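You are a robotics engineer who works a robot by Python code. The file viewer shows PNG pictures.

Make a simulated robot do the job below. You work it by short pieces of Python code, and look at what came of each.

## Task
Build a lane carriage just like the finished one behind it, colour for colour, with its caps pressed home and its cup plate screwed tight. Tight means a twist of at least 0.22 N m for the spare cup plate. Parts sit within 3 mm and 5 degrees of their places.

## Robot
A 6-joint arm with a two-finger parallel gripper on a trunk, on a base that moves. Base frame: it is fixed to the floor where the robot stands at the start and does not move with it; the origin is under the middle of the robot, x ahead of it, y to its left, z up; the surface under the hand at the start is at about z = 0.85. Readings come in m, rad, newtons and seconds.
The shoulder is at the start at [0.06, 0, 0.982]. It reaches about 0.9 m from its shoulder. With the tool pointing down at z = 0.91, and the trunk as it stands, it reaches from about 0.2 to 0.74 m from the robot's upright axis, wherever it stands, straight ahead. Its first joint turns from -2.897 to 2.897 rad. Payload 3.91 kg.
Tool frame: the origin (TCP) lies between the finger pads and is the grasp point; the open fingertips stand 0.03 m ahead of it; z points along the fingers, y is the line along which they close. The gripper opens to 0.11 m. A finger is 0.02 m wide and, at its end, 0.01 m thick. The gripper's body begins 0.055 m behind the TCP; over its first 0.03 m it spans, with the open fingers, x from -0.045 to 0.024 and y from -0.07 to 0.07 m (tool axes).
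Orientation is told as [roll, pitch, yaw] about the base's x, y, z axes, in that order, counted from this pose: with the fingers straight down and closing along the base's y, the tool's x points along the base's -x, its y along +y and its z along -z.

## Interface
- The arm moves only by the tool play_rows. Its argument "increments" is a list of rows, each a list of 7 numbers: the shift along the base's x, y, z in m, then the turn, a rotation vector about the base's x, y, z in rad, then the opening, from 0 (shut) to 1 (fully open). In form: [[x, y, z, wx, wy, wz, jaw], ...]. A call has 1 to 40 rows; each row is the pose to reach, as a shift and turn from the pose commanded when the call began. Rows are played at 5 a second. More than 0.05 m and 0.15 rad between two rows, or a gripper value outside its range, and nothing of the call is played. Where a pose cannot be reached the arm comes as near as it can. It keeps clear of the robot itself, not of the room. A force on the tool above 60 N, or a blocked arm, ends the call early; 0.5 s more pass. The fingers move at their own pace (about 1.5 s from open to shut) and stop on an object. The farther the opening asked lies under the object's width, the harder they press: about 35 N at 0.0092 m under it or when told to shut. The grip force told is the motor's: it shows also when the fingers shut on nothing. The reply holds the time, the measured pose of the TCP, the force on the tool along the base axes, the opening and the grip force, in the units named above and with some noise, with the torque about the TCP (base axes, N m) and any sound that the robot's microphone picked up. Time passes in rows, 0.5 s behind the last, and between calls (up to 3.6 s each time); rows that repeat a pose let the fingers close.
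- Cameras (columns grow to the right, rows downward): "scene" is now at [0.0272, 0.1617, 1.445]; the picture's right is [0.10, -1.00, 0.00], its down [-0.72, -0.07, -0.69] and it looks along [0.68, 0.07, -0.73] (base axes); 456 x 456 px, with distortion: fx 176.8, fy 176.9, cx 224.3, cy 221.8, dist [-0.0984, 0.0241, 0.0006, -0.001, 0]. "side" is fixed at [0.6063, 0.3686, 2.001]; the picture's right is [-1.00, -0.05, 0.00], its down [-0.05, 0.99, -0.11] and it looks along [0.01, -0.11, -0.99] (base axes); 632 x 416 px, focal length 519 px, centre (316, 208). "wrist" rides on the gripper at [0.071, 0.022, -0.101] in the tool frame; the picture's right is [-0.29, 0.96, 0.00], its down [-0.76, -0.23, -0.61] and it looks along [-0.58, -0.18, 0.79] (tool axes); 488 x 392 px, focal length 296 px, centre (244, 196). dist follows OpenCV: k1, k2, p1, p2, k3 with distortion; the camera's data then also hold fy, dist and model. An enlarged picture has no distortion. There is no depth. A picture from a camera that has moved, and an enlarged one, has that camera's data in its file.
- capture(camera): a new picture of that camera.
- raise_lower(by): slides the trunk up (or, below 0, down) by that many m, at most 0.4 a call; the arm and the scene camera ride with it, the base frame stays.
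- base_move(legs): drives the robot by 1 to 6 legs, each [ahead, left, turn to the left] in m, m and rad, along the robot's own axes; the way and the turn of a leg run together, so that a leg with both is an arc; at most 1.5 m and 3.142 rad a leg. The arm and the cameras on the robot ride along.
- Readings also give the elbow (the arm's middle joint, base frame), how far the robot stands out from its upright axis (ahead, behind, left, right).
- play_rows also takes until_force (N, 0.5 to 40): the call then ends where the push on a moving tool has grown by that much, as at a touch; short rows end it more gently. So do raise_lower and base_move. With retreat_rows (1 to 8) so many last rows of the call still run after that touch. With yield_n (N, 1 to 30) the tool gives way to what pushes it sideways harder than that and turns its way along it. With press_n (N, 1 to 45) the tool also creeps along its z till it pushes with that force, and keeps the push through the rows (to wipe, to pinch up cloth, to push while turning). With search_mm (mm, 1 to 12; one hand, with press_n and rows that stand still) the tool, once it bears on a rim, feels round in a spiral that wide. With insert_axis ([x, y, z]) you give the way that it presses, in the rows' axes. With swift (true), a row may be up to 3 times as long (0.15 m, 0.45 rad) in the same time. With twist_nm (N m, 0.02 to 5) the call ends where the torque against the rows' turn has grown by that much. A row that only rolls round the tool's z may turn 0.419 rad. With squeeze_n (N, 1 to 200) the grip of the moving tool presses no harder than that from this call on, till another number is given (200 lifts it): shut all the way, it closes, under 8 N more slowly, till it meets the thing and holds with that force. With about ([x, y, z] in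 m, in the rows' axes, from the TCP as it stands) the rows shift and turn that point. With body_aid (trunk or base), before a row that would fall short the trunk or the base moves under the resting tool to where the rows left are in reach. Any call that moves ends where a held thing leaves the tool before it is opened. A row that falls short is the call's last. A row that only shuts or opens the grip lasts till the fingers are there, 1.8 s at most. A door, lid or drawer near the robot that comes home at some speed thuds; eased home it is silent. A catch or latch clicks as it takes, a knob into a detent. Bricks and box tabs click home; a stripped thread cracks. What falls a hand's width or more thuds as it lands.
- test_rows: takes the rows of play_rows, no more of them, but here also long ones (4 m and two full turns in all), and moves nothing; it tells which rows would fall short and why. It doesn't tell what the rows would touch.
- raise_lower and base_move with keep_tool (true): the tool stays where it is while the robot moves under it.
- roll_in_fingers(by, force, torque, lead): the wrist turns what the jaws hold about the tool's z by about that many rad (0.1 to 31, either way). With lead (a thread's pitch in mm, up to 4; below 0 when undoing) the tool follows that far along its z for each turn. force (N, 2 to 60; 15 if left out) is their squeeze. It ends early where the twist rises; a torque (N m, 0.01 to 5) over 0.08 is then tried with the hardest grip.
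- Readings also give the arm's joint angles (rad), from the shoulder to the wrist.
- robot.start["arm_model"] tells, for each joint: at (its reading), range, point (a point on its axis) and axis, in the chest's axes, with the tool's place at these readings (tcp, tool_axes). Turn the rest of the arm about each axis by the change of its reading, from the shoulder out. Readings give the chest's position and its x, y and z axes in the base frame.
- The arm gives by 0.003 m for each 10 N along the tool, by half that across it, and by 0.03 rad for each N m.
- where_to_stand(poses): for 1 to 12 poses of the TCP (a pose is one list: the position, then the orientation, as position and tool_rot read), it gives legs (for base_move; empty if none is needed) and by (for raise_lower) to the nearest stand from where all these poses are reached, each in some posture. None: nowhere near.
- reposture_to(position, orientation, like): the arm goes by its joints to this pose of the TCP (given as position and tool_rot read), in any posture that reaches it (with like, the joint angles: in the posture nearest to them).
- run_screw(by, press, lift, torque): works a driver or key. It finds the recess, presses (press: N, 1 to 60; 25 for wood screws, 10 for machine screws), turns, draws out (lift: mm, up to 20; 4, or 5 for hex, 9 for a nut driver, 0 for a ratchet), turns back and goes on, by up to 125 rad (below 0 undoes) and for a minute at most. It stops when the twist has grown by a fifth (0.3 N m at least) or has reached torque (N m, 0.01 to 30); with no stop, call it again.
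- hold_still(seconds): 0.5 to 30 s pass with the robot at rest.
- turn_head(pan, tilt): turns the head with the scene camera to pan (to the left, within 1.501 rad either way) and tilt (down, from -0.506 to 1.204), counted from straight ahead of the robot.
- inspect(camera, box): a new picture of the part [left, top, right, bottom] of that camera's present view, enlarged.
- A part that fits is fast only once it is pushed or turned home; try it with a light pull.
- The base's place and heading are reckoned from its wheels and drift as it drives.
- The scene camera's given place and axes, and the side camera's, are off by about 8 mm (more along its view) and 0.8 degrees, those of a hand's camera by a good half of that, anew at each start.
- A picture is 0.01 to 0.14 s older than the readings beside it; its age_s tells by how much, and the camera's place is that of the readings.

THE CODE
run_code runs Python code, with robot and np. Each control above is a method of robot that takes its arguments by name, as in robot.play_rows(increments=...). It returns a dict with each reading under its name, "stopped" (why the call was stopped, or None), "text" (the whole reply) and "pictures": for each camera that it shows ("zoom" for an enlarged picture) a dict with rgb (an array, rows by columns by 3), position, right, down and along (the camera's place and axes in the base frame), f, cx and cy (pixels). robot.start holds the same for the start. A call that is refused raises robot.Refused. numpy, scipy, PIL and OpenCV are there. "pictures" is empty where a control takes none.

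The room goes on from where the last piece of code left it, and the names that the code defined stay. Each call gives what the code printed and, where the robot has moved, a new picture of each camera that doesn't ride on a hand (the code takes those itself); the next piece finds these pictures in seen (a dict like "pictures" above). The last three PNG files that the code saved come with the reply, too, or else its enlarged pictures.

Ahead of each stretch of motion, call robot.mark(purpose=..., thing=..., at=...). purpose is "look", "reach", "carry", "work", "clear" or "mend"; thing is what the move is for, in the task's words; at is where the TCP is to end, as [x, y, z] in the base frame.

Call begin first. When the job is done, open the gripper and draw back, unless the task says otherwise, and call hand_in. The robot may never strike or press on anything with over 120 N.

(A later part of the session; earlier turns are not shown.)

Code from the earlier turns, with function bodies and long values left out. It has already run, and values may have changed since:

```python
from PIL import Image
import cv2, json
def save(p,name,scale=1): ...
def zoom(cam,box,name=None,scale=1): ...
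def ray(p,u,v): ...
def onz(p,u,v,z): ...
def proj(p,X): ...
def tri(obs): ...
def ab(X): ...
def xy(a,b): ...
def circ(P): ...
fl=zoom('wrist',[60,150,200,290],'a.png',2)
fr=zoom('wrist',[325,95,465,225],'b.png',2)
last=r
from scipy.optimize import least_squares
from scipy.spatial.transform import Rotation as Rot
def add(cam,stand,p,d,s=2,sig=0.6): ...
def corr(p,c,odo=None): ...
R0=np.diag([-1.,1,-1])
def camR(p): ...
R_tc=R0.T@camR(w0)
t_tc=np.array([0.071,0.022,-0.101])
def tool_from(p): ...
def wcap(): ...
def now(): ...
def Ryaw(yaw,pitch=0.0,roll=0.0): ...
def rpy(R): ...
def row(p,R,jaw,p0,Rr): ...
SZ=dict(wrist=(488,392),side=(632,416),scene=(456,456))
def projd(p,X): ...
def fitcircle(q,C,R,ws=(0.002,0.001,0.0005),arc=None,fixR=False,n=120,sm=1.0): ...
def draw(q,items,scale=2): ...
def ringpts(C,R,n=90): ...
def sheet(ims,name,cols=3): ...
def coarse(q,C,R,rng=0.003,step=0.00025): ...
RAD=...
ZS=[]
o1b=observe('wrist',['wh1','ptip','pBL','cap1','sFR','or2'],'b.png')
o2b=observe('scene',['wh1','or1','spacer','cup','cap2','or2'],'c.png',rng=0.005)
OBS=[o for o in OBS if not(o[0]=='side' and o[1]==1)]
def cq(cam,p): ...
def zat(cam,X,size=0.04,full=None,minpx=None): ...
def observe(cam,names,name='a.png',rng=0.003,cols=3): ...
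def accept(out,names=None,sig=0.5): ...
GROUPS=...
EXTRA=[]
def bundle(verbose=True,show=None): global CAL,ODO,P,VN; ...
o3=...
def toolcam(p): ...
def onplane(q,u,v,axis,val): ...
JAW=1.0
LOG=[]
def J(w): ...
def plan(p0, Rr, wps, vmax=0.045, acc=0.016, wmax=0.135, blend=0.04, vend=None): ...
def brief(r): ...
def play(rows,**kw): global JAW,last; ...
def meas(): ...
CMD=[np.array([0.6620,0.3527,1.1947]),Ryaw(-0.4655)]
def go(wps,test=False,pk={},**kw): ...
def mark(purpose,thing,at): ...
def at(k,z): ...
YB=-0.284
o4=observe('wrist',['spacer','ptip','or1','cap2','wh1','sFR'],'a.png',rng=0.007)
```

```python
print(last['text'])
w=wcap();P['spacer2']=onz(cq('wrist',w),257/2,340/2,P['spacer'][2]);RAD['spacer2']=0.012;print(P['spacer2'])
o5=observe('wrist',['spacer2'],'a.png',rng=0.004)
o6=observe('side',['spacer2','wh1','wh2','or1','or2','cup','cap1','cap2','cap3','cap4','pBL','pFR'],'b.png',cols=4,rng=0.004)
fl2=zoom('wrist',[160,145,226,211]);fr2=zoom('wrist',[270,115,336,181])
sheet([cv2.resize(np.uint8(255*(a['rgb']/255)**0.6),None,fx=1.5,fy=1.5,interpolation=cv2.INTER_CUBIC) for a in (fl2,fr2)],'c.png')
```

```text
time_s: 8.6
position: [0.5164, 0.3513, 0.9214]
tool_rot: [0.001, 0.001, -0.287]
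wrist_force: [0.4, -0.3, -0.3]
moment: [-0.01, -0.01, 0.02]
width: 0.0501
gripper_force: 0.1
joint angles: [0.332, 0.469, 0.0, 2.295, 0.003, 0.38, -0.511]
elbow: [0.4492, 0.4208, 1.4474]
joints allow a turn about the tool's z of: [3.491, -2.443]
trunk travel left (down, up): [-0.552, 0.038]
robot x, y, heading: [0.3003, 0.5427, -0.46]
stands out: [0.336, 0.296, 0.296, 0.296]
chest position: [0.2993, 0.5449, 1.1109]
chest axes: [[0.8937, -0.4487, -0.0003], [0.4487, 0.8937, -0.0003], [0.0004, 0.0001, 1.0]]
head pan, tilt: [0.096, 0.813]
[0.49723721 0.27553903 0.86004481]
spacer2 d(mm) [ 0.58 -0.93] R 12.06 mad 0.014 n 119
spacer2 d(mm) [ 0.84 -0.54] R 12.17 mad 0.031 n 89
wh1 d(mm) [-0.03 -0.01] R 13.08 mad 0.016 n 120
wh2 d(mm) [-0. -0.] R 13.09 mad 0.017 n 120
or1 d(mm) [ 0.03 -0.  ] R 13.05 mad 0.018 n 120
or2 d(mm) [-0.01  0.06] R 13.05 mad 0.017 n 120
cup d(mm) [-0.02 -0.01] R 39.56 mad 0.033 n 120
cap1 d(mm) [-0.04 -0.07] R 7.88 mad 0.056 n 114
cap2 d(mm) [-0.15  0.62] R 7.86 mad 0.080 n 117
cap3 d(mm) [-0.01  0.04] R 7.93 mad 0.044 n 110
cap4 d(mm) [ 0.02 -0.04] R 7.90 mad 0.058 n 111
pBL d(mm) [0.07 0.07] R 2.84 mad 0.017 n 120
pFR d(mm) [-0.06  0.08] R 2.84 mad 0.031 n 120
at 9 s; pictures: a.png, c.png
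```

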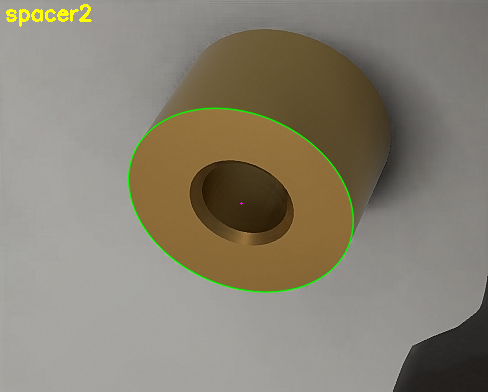

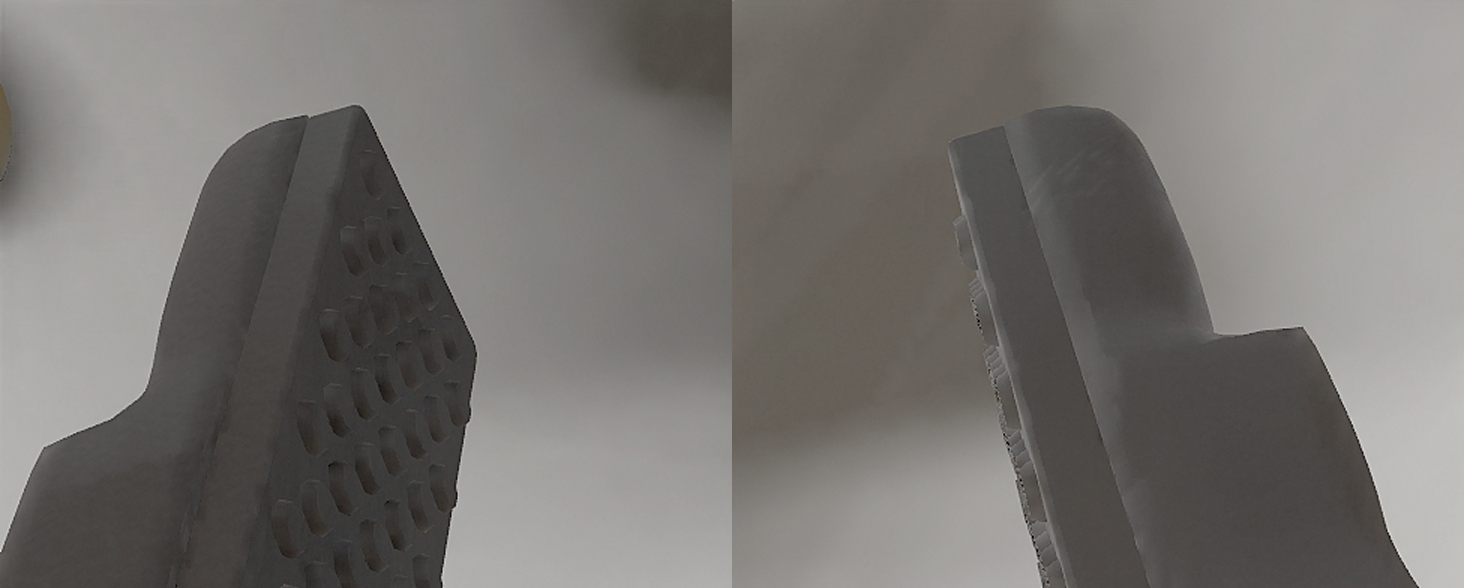

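```python
FO=[(fl,558/2,115/2,.1102,-1,1),(fl,647/2,258/2,.1102,-1,-1),(fr,191/2,119/2,.1102,1,1),
    (fl2,358/1.5,105/1.5,.0501,-1,1),(fl2,477/1.5,347/1.5,.0501,-1,-1),(fr2,(949-732)/1.5,140/1.5,.0501,1,1)]
def fres(c,hx,e,zt=0.03):
    pos=t_tc+R_tc@c[:3];R=R_tc@Rot.from_rotvec(c[3:6]).as_matrix();out=[]
    for p,u,v,w,sy,sx in FO:
        d=R.T@(np.array([sx*hx,sy*(w/2+e),zt])-pos)
        out+=[(d[0]/d[2]-(u-p['cx'])/p['f'])*d[2]/1e-4,(d[1]/d[2]-(v-p['cy'])/p['f'])*d[2]/1e-4]
    return np.array(out)
s=least_squares(lambda x:np.r_[fres(x[:6],x[6],x[7]),x[:3]/.004,(x[3:6]-CAL['wrist'][3:])/.004],np.r_[CAL['wrist'],.0095,0],x_scale=1e-3)
print((s.x*1000).round(2),s.fun.round(1),(np.sqrt(np.diag(np.linalg.inv(s.jac.T@s.jac)))*1000).round(2))
HX,EE=s.x[6:8]
accept(o5);accept(o6,['spacer2','or1']);accept(o4,['or1'],sig=2);accept(o4,['cap2'],sig=4)
GROUPS.append(['spacer','spacer2'])
EXTRA[:]=[lambda cal,PP:fres(cal[2],HX,EE)/2]
s=bundle()
```

```text
[ -1.09  -1.89 -12.94  -7.91   6.18   4.16   9.55   0.9 ] [ 0.6 -0.6 -0.6  0.2  0.3 -1.1  1.3 -0.3 -1.3  0.8 -0.3  1.  -0.3 -0.5
 -3.2 -0.4 -0.3  0.6] [0.56 0.6  0.47 3.62 3.19 1.35 0.06 0.12]
rms 0.38 worst [('wrist', 'or2', np.float64(1.4)), ('wrist', 'cap1', np.float64(1.4)), ('scene', 'cap1', np.float64(1.0))]
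side [-6.3 -1.3 -3.5 -2.7 -1.2 -5.6] [3.6 3.5 2.1 3.1 2.9 2.5]
scene [ 0.5 -3.  -2.3 17.  12.3  4.7] [1.5 1.3 1.2 1.5 2.1 1.9]
wrist [ -1.   -1.5 -12.9  -5.6   5.6   3.3] [0.3 0.5 0.3 2.8 2.  1.7]
  view [-0.1  0.2 -0.4 -0.4 -1.4 -1. ]
  view [-0.8 -0.2  0.2 -0.1  0.3 -0.1]
  view [ 0.5  0.1  0.6 -0.4  0.5  0.6]
bback [0.7872 0.1218 0.8518] [1.2 1.5 2.7] [0.642 0.472 0.852]
bbl [0.6126 0.2025 0.8542] [0.8 1.1 1.6] [0.449 0.463 0.854]
bh1 [0.9762 0.5059 0.8667] [1.5 1.2 1.5] [0.631 0.9   0.867]
bh2 [0.952  0.5047 0.8668] [1.5 1.2 1.5] [0.611 0.888 0.867]
btop [0.7505 0.1395 1.1146] [1.2 1.2 1.3] [0.601 0.471 1.115]
cap1 [0.4841 0.0617 0.8634] [0.8 1.2 1.1] [0.401 0.279 0.863]
cap2 [0.6079 0.4807 0.8634] [0.8 0.6 1.1] [0.317 0.707 0.863]
cap3 [1.0284 0.4401 0.8634] [1.6 1.3 1.1] [0.708 0.866 0.863]
cap4 [0.8289 0.0642 0.8634] [1.1 1.5 1.1] [0.705 0.44  0.863]
cup [0.7954 0.5801 0.8736] [1.2 0.9 1.2] [0.437 0.882 0.874]
dB [0.4048 0.0534 0.8757] [0.9 1.3 1.3] [0.334 0.235 0.876]
dF [0.3818 0.0602 0.8758] [0.9 1.3 1.3] [0.311 0.23  0.876]
or1 [0.661  0.4466 0.8645] [0.8 0.7 1.1] [0.379 0.702 0.865]
or2 [1.0349 0.5378 0.8645] [1.6 1.3 1.1] [0.669 0.956 0.865]
pBL [0.4617 0.1888 0.8864] [0.7 1.  1.1] [0.322 0.381 0.886]
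pBR [0.429  0.0775 0.8864] [0.8 1.2 1.1] [0.345 0.267 0.886]
pFL [0.4071 0.2049 0.8865] [0.7 1.  1.1] [0.266 0.37  0.886]
pFR [0.3744 0.0935 0.8864] [0.9 1.2 1.1] [0.289 0.256 0.886]
ptip [0.6456 0.3618 0.9174] [0.6 0.6 1.4] [0.405 0.619 0.917]
red [0.9258 0.142  0.8693] [1.4 1.5 1.8] [0.755 0.554 0.869]
sBL [0.9894 0.3925 0.8818] [1.5 1.3 1.1] [0.696 0.806 0.882]
sBR [0.8849 0.1854 0.8818] [1.2 1.3 1.1] [0.699 0.574 0.882]
sFL [0.8981 0.4384 0.8818] [1.3 1.1 1.1] [0.593 0.804 0.882]
sFR [0.7938 0.2312 0.8818] [1.  1.1 1.1] [0.597 0.572 0.882]
spacer [0.5102 0.3549 0.8687] [0.6 0.7 1.1] [0.288 0.551 0.869]
spacer2 [0.4932 0.2786 0.8687] [0.6 0.8 1.1] [0.308 0.475 0.869]
stud [0.4181 0.1412 0.8904] [0.8 1.1 1.3] [0.305 0.319 0.89 ]
wh1 [0.8018 0.4033 0.8645] [1.  0.9 1.1] [0.524 0.729 0.865]
wh2 [0.9486 0.4513 0.8645] [1.3 1.1 1.1] [0.632 0.839 0.865]
at 9 s; pictures: none, as the robot has not moved
```

```python
ZT=0.8505
CMD[0]=CMD[0]+np.array([0.0006,0.0012,0.0016])
mark('reach','brass spacer',at('spacer2',ZT+0.0345))
r=go([(at('spacer2',0.92),None,None),(at('spacer2',ZT+0.0345),None,J(0.042))],pk=dict(blend=0.02,vend=0.008))
def intool(Ct,R,name='a.png',rng=0.003,Rtrue=None,up=None,size=None,arc=None):
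    # fit a circle lying across the tool's axis, in the tool frame; depth from its true radius
    full=wcap();q=toolcam(full);u,v=proj(q,Ct);dep=(np.array(Ct)-q['position'])@q['along']
    h=min(max((size or R*3.4)*full['f']/dep,66)/2,196);u=np.clip(u,h,488-h);v=np.clip(v,h,392-h)
    p=zoom('wrist',[int(u-h),int(v-h),int(u+h),int(v+h)]);q=toolcam(p)
    C=coarse(q,Ct,R,rng);f=fitcircle(q,C,R,ws=(0.0008,0.0005,0.0003),arc=arc)
    im=draw(q,[(ringpts(f['C'],f['R']),(0,255,0),True),(f['C'],(255,0,255),None)],2);Image.fromarray(im).save(name)
    C2=q['position']+(f['C']-q['position'])*(Rtrue or R)/f['R']
    print('in tool: at given z',(f['C']*1000).round(2),'R %.3f mad %.3f n %d'%(f['R']*1000,f['mad']*1000,f['n']),'by radius',(C2*1000).round(2))
    f.update(C2=C2,q=q);return f
def totool(X,pose=None):
    p,R=pose or CMD;return R.T@(np.array(X)-p)
f=intool(totool(P['spacer2']),0.012)
o=observe('wrist',['spacer2','pBL','pFL'],'b.png')
save(wcap(),'c.png',2)
```

```text
time_s: 10.6 | position: [0.4928, 0.2758, 0.8838] | tool_rot: [0.003, 0.001, -0.284] | wrist_force: [0.3, 0.5, -0.8] | moment: [0.0, 0.01, 0.0] | width: 0.0425 | gripper_force: 0.0 | joint angles: [0.579, 0.668, 0.0, 2.149, 0.005, 0.328, -0.768] | joints allow a turn about the tool's z of: [3.665, -2.269] | trunk travel left (down, up): [-0.552, 0.038]
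cmd [0.4932 0.2786 0.885 ] [ 0.     0.    -0.284] cam-cmd [ 0.1 -1.1 -1.6] [ 4.  -0.4  1.6] read-cmd [-0.4 -2.8 -1.2]
in tool: at given z [-0.86 -2.86 16.25] R 12.144 mad 0.019 n 120 by radius [ 0.1  -2.55 14.75]
spacer2 d(mm) [-0.77 -3.38] R 11.98 mad 0.014 n 120
pBL d(mm) [0.37 0.35] R 2.82 mad 0.019 n 118
pFL not in view
at 11 s; pictures: scene, side, a.png, b.png, c.png
```

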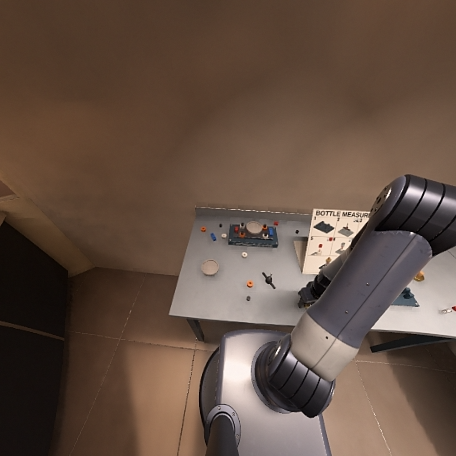

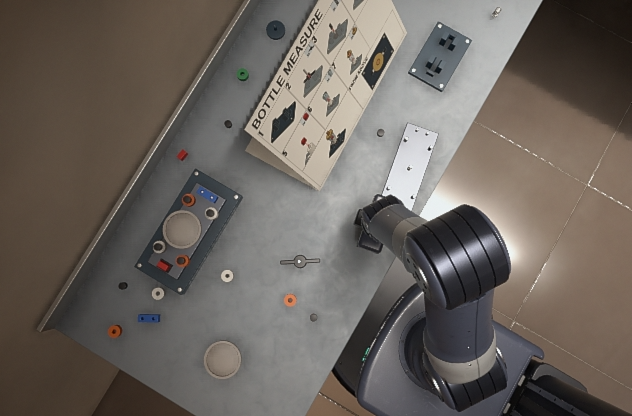

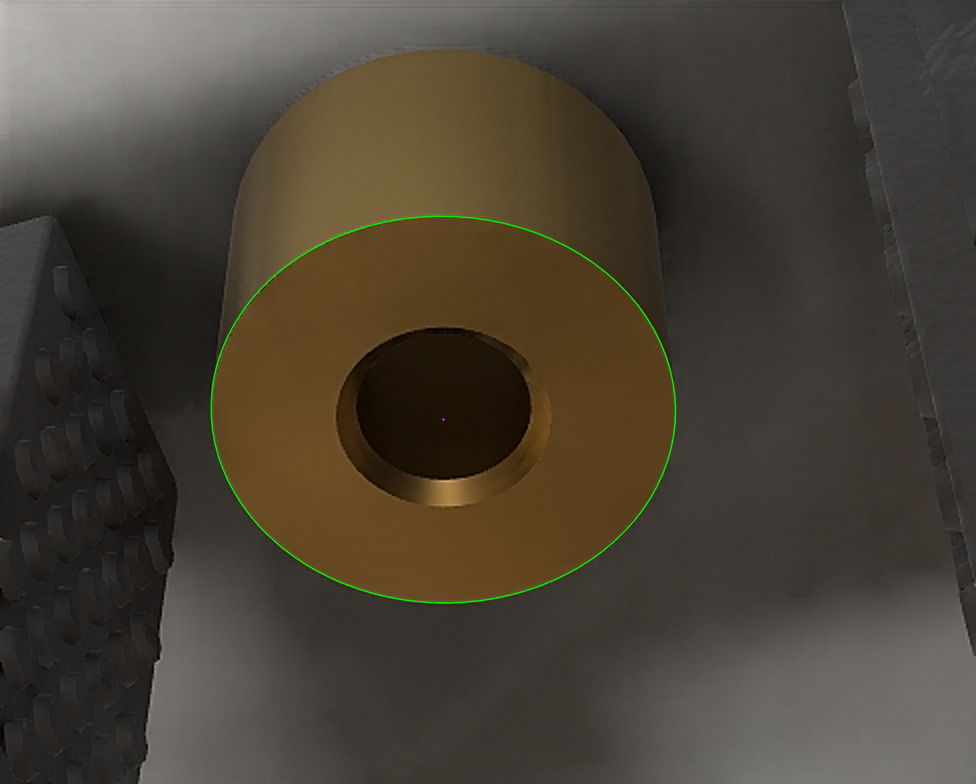

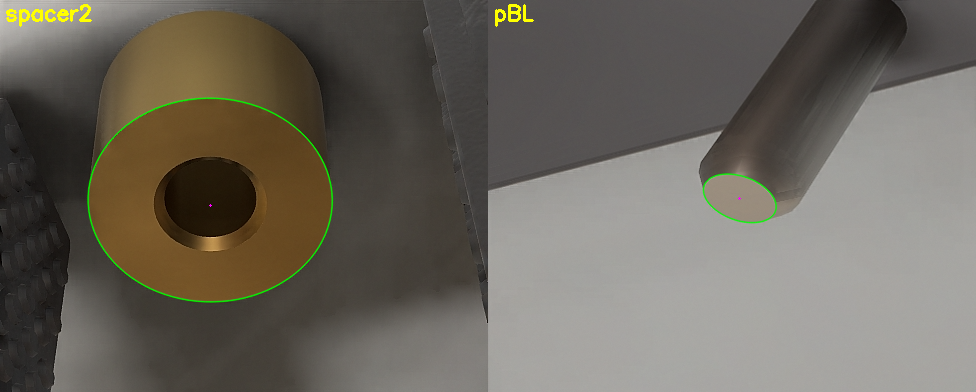

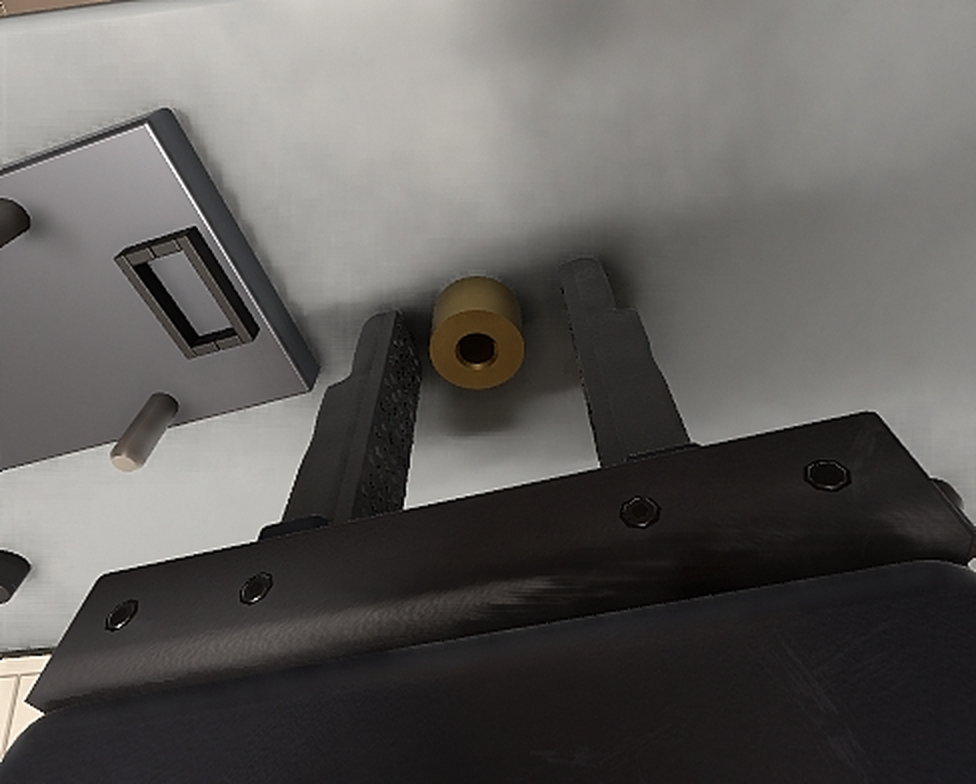

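```python
accept(o,['pBL'])
pk0=zoom('wrist',[50,105,140,190])
def grip(d=(0,0,0),wmid=None,squeeze=20,dyaw=0.0):
    d=np.array(d,float);rows=[]
    if np.linalg.norm(d)>0 or dyaw: rows.append(np.r_[d,0,0,dyaw,JAW if wmid is None else J(wmid)])
    rows.append(np.r_[d,0,0,dyaw,0])
    r=play(rows,squeeze_n=squeeze);CMD[0]=CMD[0]+d;CMD[1]=Rot.from_rotvec([0,0,dyaw]).as_matrix()@CMD[1];return r
r=grip(CMD[1]@np.array([0,-0.0025,0]),0.034)
assert 0.019<r['width']<0.027
mark('carry','brass spacer',at('stud',0.894))
r=go([(at(CMD[0],0.96),None,None),(at('stud',0.96),None,None)])
f=intool([0,0,0.0147],0.012)
o=observe('wrist',['stud','pBL','pFL','pBR','pFR','dB','dF','cap1'],'b.png',cols=4)
save(wcap(),'c.png',2)
```

```text
time_s: 12.1 | position: [0.4921, 0.2738, 0.883] | tool_rot: [0.003, 0.001, -0.284] | wrist_force: [0.9, 0.1, 0.3] | moment: [0.01, -0.03, 0.02] | width: 0.0231 | gripper_force: 20.6 | joint angles: [0.588, 0.67, 0.0, 2.142, 0.003, 0.332, -0.773] | joints allow a turn about the tool's z of: [3.665, -2.269] | trunk travel left (down, up): [-0.552, 0.038]
time_s: 14.2 | position: [0.4165, 0.1388, 0.9591] | tool_rot: [0.0, 0.001, -0.283] | wrist_force: [-0.1, -0.4, -1.0] | moment: [-0.04, -0.02, 0.02] | width: 0.0231 | gripper_force: 20.2 | joint angles: [0.935, 0.593, 0.0, 1.799, 0.0, 0.749, -1.119] | joints allow a turn about the tool's z of: [4.014, -1.92] | trunk travel left (down, up): [-0.552, 0.038]
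cmd [0.4181 0.1412 0.96  ] [ 0.     0.    -0.284] cam-cmd [-2.8 -0.7 -2.4] [2.7 0.6 0.8] read-cmd [-1.6 -2.4 -0.9]
in tool: at given z [ 0.15  0.16 14.7 ] R 11.985 mad 0.019 n 111 by radius [ 0.05  0.13 14.85]
stud d(mm) [-1.99  1.62] R 3.11 mad 0.059 n 115
pBL d(mm) [-2.34  1.21] R 2.82 mad 0.034 n 114
pFL d(mm) [-2.05  1.11] R 2.78 mad 0.003 n 120
pBR d(mm) [-2.29  2.17] R 2.78 mad 0.022 n 115
pFR d(mm) [-1.83  2.15] R 2.78 mad 0.003 n 120
dB d(mm) [-2.23  2.51] R 2.00 mad 0.003 n 120
dF d(mm) [-2.01  2.41] R 2.00 mad 0.014 n 120
cap1 d(mm) [2.96 3.06] R 7.89 mad 0.197 n 87
at 14 s; pictures: scene, side, a.png, b.png, c.png
```

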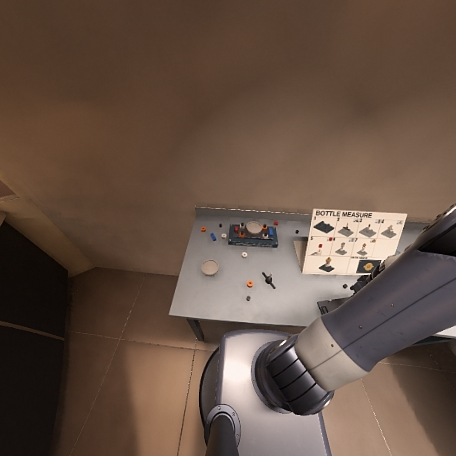

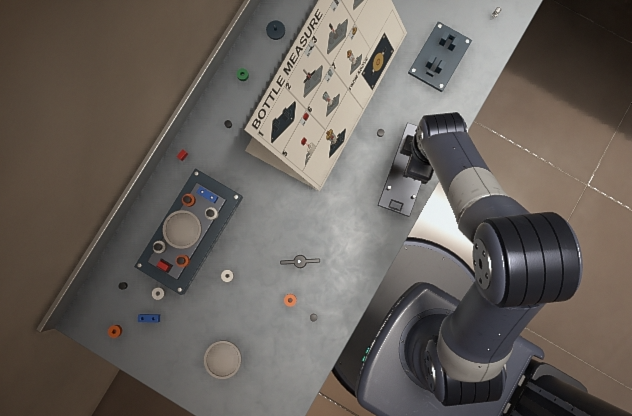

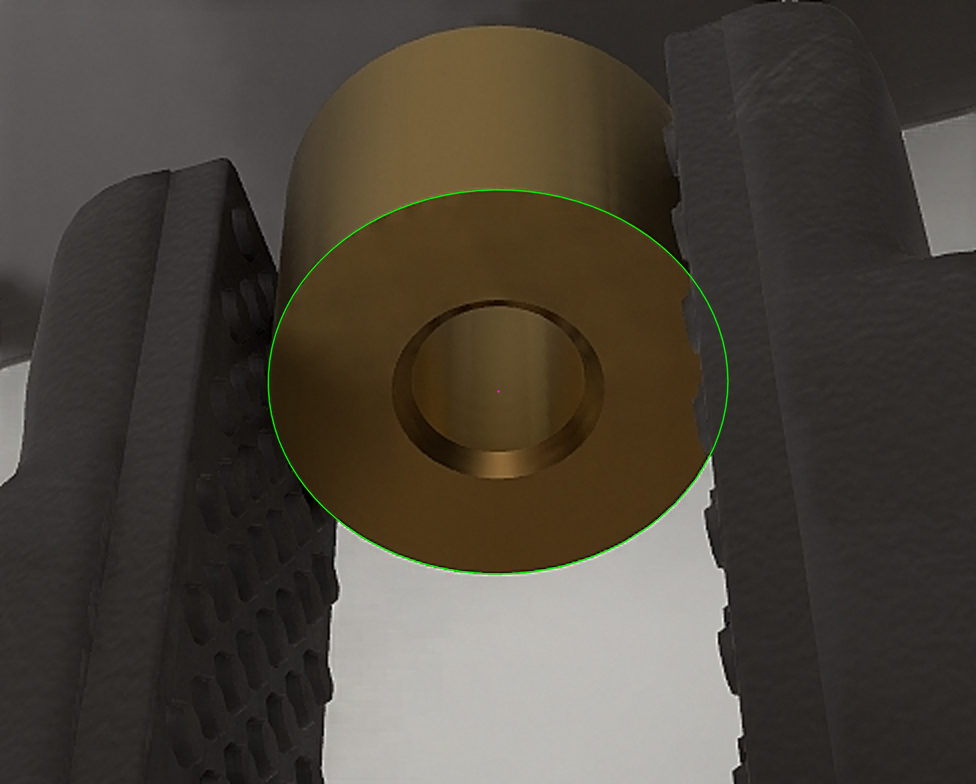

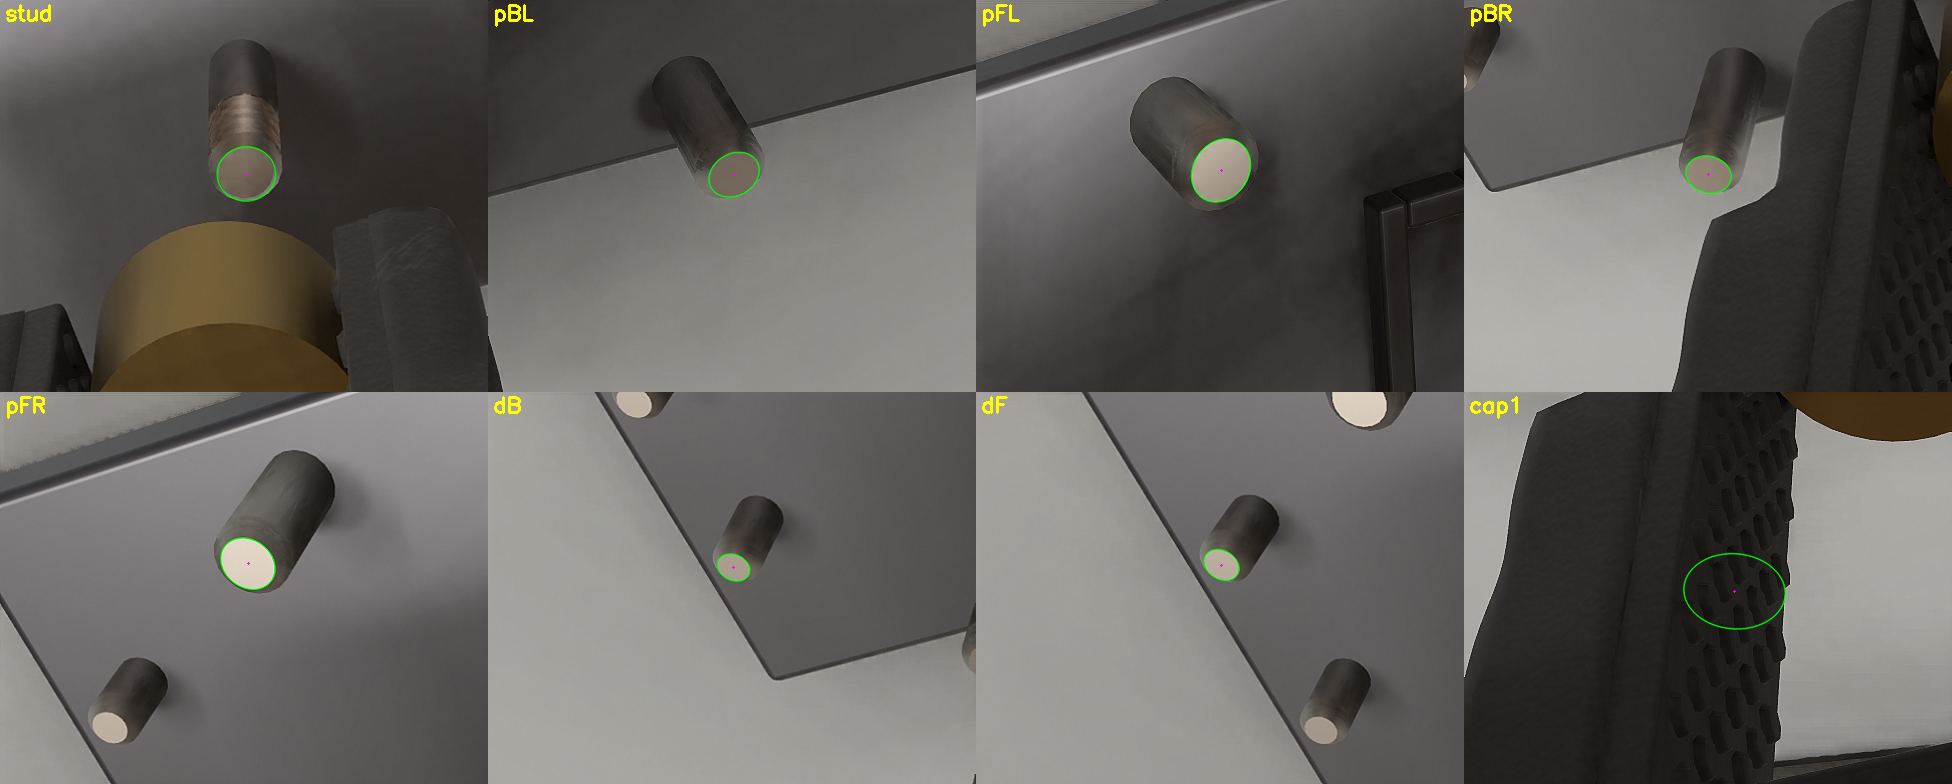

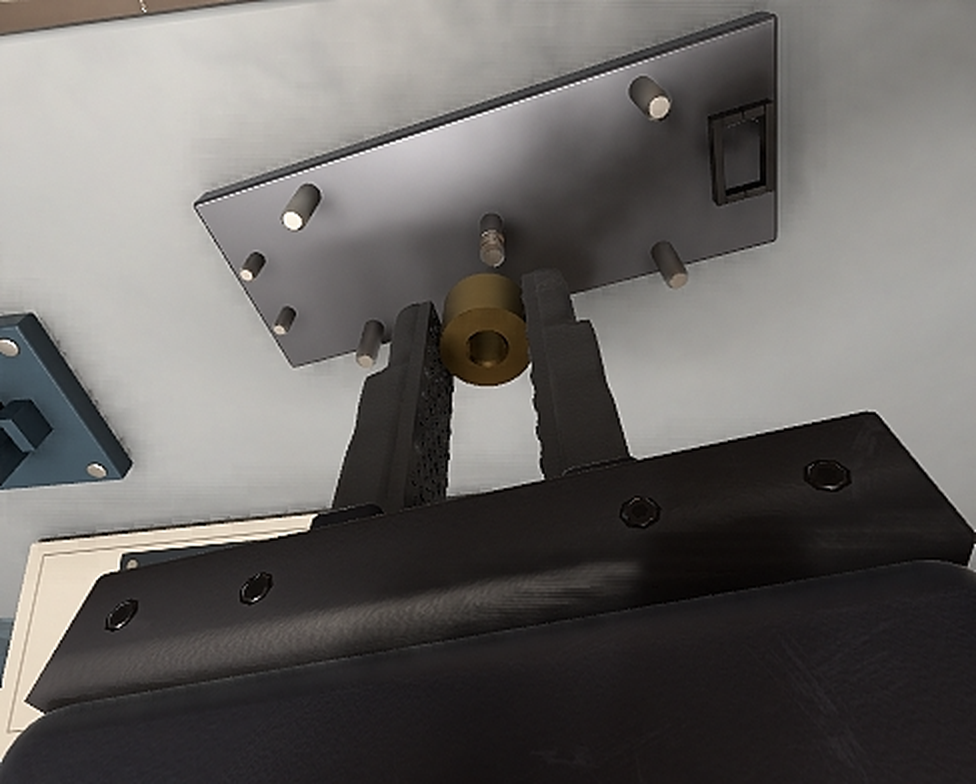

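```python
accept(o,['pBL','pFL','pBR','pFR','dB','dF']);accept(o,['stud'],sig=2)
s=bundle(show=['pBL','pFL','pBR','pFR','dB','dF','stud','or1','cap2'])
BM=dict(pBL=(28.5,58,0),pFL=(-28.5,58,0),pBR=(28.5,-58,0),pFR=(-28.5,-58,0),dB=(12,-88,-11),dF=(-12,-88,-11),stud=(0,0,4))
BM={k:np.array(v)/1000. for k,v in BM.items()}
c=np.mean([P[k] for k in ['pBL','pFL','pBR','pFR']],0);d=P['pBL']+P['pFL']-P['pBR']-P['pFR'];yb=np.arctan2(-d[0],d[1]);RB=Rot.from_rotvec([0,0,yb]).as_matrix();print(c,yb)
for k in BM: print(k,(RB.T@(P[k]-c)*1000).round(2))
BASE=[c,RB]
def pnp(o,names,pose=None,tilt=0.004,zs=0.002):
    # pose of the base plate in the frame of the commanded tool pose
    p,R=pose or CMD
    def res(x):
        Rb=Rot.from_rotvec(x[3:]).as_matrix()@BASE[1];out=[]
        for k in names:
            q=toolcam(o[k][1]);Xt=R.T@(BASE[0]+x[:3]+Rb@BM[k]-p);dep=(Xt-q['position'])@q['along']
            out+=list((proj(q,Xt)-o[k][2:4])/q['f']*dep/max(3e-5,2*o[k][4]['mad']))
        return np.r_[out,x[3:5]/tilt,x[5]/0.02,x[2]/zs,x[:2]/0.01]
    s=least_squares(res,np.zeros(6),x_scale=1e-3,loss='soft_l1');sd=np.sqrt(np.diag(np.linalg.inv(s.jac.T@s.jac)))
    print('base offset mm/mrad',(s.x*1000).round(2),'sd',(sd*1000).round(2),'res',s.fun[:2*len(names)].round(1))
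    return BASE[0]+s.x[:3],Rot.from_rotvec(s.x[3:]).as_matrix()@BASE[1]
pb,Rb=pnp(o,list(BM));print('stud in tool',totool(pb+Rb@BM['stud'])*1000)
V=[(o,list(CMD))]
```

```text
rms 0.4 worst [('wrist', 'or2', np.float64(1.4)), ('wrist', 'cap1', np.float64(1.4)), ('scene', 'cap1', np.float64(1.2))]
side [-6.3 -2.  -3.4 -3.1 -1.8 -3.8] [3.3 3.3 1.5 2.9 2.7 2.2]
scene [-0.2 -3.3 -2.1 17.1 13.5  6.3] [1.4 1.3 1.  1.4 2.  1.7]
wrist [ -0.8  -1.6 -12.8  -6.2   4.6   4.7] [0.3 0.4 0.3 2.4 1.8 1.6]
  view [-0.8 -0.3  0.3  0.1  0.2  0.3]
  view [ 0.7 -0.1  0.7 -0.1  0.7  0.7]
  view [-0.2 -0.5 -0.1  0.4 -0.2  0.3]
  view [-0.   1.4 -0.1 -1.1 -0.1 -0.5]
cap2 [0.6082 0.4808 0.8631] [0.7 0.6 0.8] [0.317 0.708 0.863]
dB [0.4041 0.0539 0.875 ] [0.6 0.8 0.7] [0.333 0.235 0.875]
dF [0.3811 0.0607 0.875 ] [0.6 0.7 0.8] [0.31  0.23  0.875]
or1 [0.6613 0.4466 0.8643] [0.7 0.6 0.8] [0.38  0.702 0.864]
pBL [0.4614 0.1892 0.886 ] [0.4 0.5 0.7] [0.322 0.381 0.886]
pBR [0.4284 0.078  0.886 ] [0.6 0.7 0.7] [0.344 0.267 0.886]
pFL [0.4067 0.2054 0.886 ] [0.4 0.6 0.7] [0.266 0.37  0.886]
pFR [0.3738 0.0942 0.886 ] [0.6 0.7 0.7] [0.288 0.256 0.886]
stud [0.4177 0.1417 0.8901] [0.5 0.6 0.8] [0.305 0.319 0.89 ]
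[0.41760088 0.14170228 0.88603307] -0.288001090856919
pBL [2.851e+01 5.801e+01 2.000e-02]
pFL [-2.851e+01  5.801e+01 -1.000e-02]
pBR [ 28.5  -58.03  -0.  ]
pFR [-2.850e+01 -5.799e+01 -1.000e-02]
dB [ 12.05 -88.05 -11.01]
dF [-11.99 -88.01 -11.  ]
stud [0.11 0.05 4.11]
base offset mm/mrad [ 1.79  1.22  1.4  -2.87 -1.34 -1.4 ] sd [0.03 0.02 0.07 0.94 1.22 0.36] res [-0.3 -0.3  0.2  0.2  0.2  0.4 -0.3 -0.   0.1 -0.1  0.1 -0.  -0.8 -1.5]
stud in tool [-0.68766321  2.04080173 68.57056898]
at 14 s; pictures: none, as the robot has not moved
```

```python
for k in BM: P[k]=BASE[0]+BASE[1]@BM[k]
RAD.update(pBL=.0028,pBR=.0028,pFL=.0028,pFR=.0028)
ZT=0.850;ZB=0.860
def truepose(pb,Rb,pose=None):
    p,R=pose or CMD;Q=BASE[1]@Rb.T;return BASE[0]+Q@(p-pb),Q@R
pt,Rt=truepose(pb,Rb);print('true-cmd',(pt-CMD[0])*1000)
held=np.array([0.0001,0.0001,0.0328])
CMD[0]=pt+Rt@held-CMD[1]@held
r=go([(P['stud']+[0,0,0.003]-CMD[1]@held,None,None)],pk=dict(vend=0.008))
o=observe('wrist',['pBL','pFL','pBR','pFR','dB','dF'],'b.png')
save(wcap(),'c.png',2)
good=[k for k in o if o[k][4]['mad']<6e-5 and abs(o[k][4]['R']-RAD[k])<1.5e-4];print(good)
pb,Rb=pnp(o,good);pt,Rt=truepose(pb,Rb);print('part-stud',(pt+Rt@held-P['stud'])*1000)
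```

```text
true-cmd [-1.68534181 -1.43170829 -1.40012447]
time_s: 15.4 | position: [0.4179, 0.1395, 0.9268] | tool_rot: [0.0, 0.001, -0.283] | wrist_force: [0.3, -0.4, -0.3] | moment: [-0.04, 0.0, 0.02] | width: 0.0231 | gripper_force: 20.8 | joint angles: [0.932, 0.67, 0.0, 1.815, 0.0, 0.656, -1.115] | joints allow a turn about the tool's z of: [4.014, -1.92] | trunk travel left (down, up): [-0.552, 0.038]
cmd [0.4177 0.1416 0.9258] [ 0.     0.    -0.284] cam-cmd [ 0.3 -1.3 -0.2] [1.3 1.6 0.2] read-cmd [ 0.2 -2.1  1. ]
pBL d(mm) [-0.44 -1.2 ] R 2.80 mad 0.015 n 118
pFL d(mm) [-0.11 -1.23] R 2.79 mad 0.008 n 120
pBR d(mm) [-0.25 -0.72] R 2.80 mad 0.011 n 113
pFR d(mm) [-0.   -0.71] R 2.79 mad 0.002 n 120
dB d(mm) [-0.16 -0.7 ] R 2.01 mad 0.011 n 117
dF d(mm) [-0.07 -0.7 ] R 2.01 mad 0.010 n 117
['pBL', 'pFL', 'pBR', 'pFR', 'dB', 'dF']
base offset mm/mrad [-0.07  0.16 -0.54 -3.36 -0.77 -1.43] sd [0.02 0.02 0.04 0.73 0.85 0.35] res [-0.   0.   0.   0.1  0.2 -0.1 -0.3 -0.2  0.1  0.1 -0.  -0. ]
part-stud [ 0.07286847 -0.1859039   3.54044233]
at 15 s; pictures: scene, side, b.png, c.png
```

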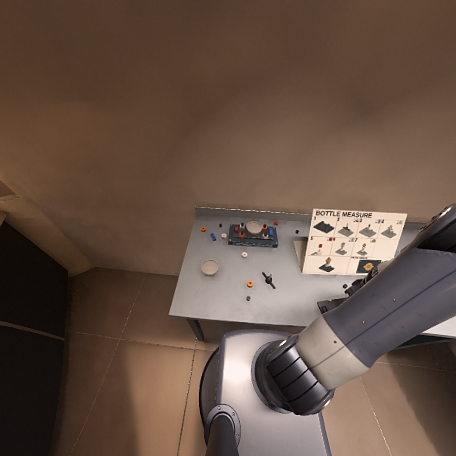

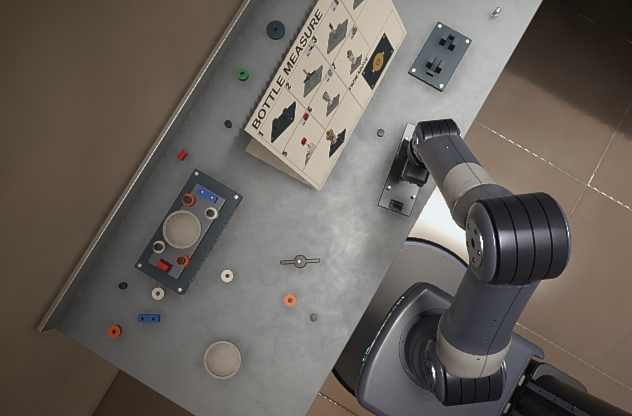

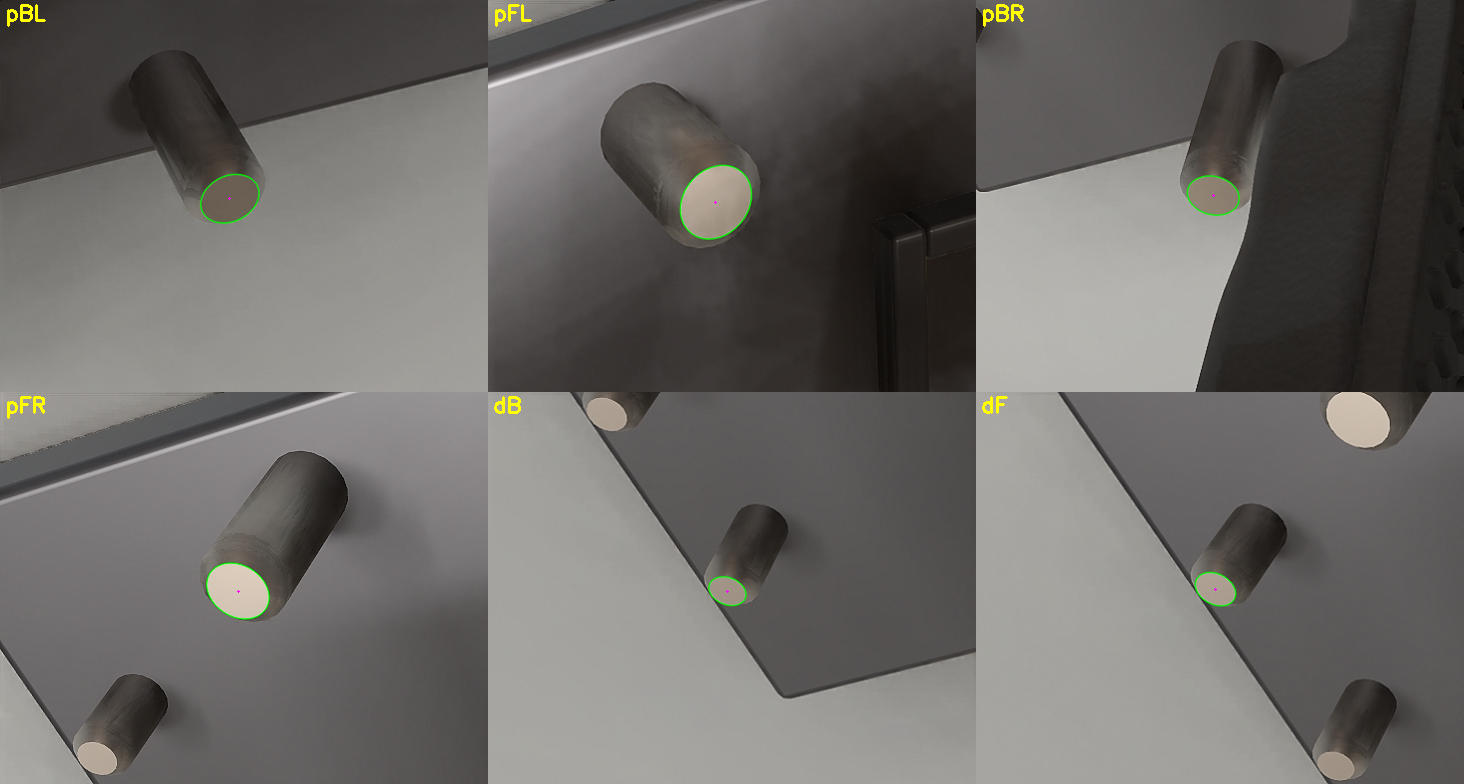

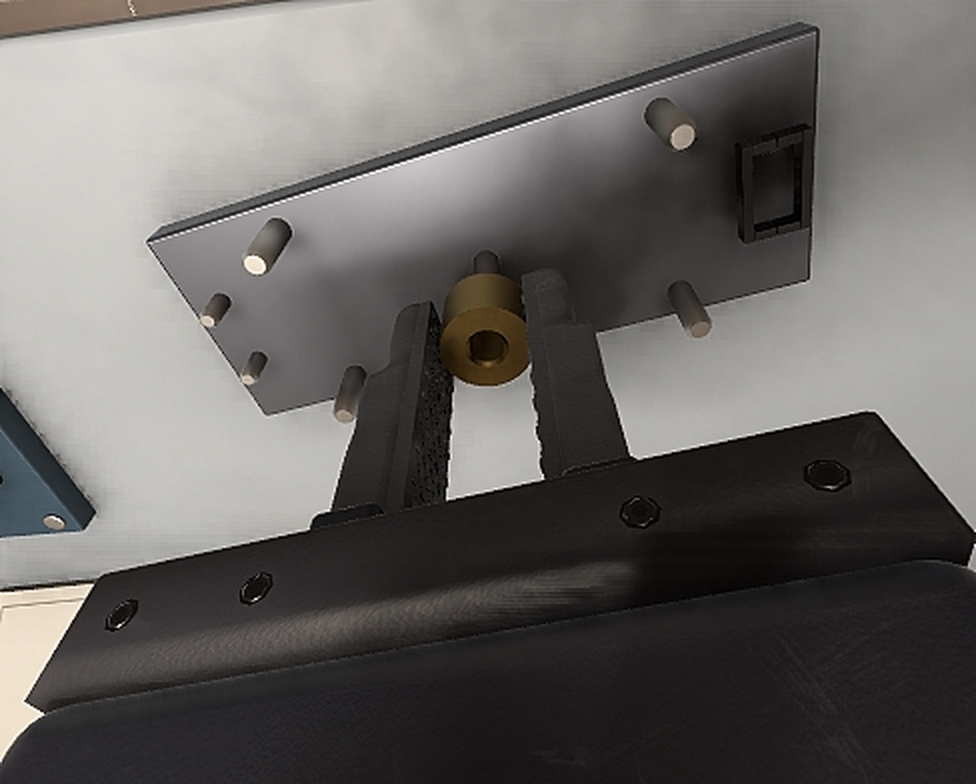

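```python
accept(o,good)
pk1=zoom('wrist',[350,52,430,132]);pk1pose=(pt.copy(),Rt.copy());V.append((o,list(CMD)))
def lower(dxy,dz,force=6,step=0.005,extra=0.003,**kw):
    zs=list(np.arange(step,dz-0.001,step))+[dz-0.001]+list(np.arange(dz+0.001,dz+extra+1e-6,0.002))
    rows=[np.r_[dxy[:2],-min(0.002,zs[0]/2),0,0,0,JAW]]+[np.r_[dxy[:2],-z,0,0,0,JAW] for z in zs]
    z0=CMD[0][2]
    r=play(rows,until_force=force,**kw);p,R=meas()
    CMD[0]=np.r_[CMD[0][:2]+dxy[:2],p[2]];print('stopped:',r['stopped'],'| went down %.1f of %.1f mm'%((z0-p[2])*1000,dz*1000),'xy dev',((p-CMD[0])*1000).round(1));return r
CMD[0]=pt+Rt@held-CMD[1]@held
e=P['stud']-(pt+Rt@held)
r=lower(e,(pt+Rt@held)[2]-ZB)
o=observe('wrist',['pBL','pFL','pBR','pFR','dB','dF'],'b.png')
save(wcap(),'c.png',2)
f=intool([0,0,0.0147],0.012)
good=[k for k in o if o[k][4]['mad']<6e-5 and abs(o[k][4]['R']-RAD[k])<1.5e-4];print(good)
pb,Rb=pnp(o,good);pt,Rt=truepose(pb,Rb);print('part top',(pt+Rt@f['C2']))
```

```text
time_s: 17.8 | position: [0.4201, 0.1409, 0.8951] | tool_rot: [0.0, 0.001, -0.283] | wrist_force: [-0.1, 0.6, -0.6] | moment: [-0.03, 0.06, -0.01] | width: 0.0231 | gripper_force: 20.9 | joint angles: [0.93, 0.75, 0.0, 1.817, 0.0, 0.574, -1.112] | joints allow a turn about the tool's z of: [4.014, -1.92] | trunk travel left (down, up): [-0.552, 0.038] | stopped in row 10: the force on the tool changed by as much as was asked; the commanded pose now lies on the row's line, as far along as the tool got
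stopped: stopped in row 10: the force on the tool changed by as much as was asked; the commanded pose now lies on the row's line, as far along as the tool got | went down 31.4 of 33.6 mm xy dev [1.4 0.  0. ]
pBL d(mm) [-0.01  0.5 ] R 2.80 mad 0.016 n 119
pFL d(mm) [0.25 0.47] R 2.88 mad 0.052 n 112
pBR d(mm) [0.18 0.61] R 2.80 mad 0.020 n 116
pFR d(mm) [0.25 0.54] R 2.80 mad 0.002 n 120
dB d(mm) [0.23 0.56] R 2.02 mad 0.020 n 116
dF d(mm) [0.24 0.53] R 2.02 mad 0.016 n 120
in tool: at given z [ 0.1   0.16 14.7 ] R 11.997 mad 0.023 n 112 by radius [ 0.08  0.15 14.74]
['pBL', 'pFL', 'pBR', 'pFR', 'dB', 'dF']
base offset mm/mrad [-0.17 -0.26 -0.05 -3.21 -0.55 -1.24] sd [0.04 0.03 0.04 0.7  1.12 0.55] res [ 0.1  0.2 -0.3 -0.7  0.1 -0.1  0.2  0.3 -0.1 -0.2 -0.1 -0. ]
part top [0.41780451 0.14202245 0.88029422]
at 18 s; pictures: scene, side, b.png, c.png, a.png
```

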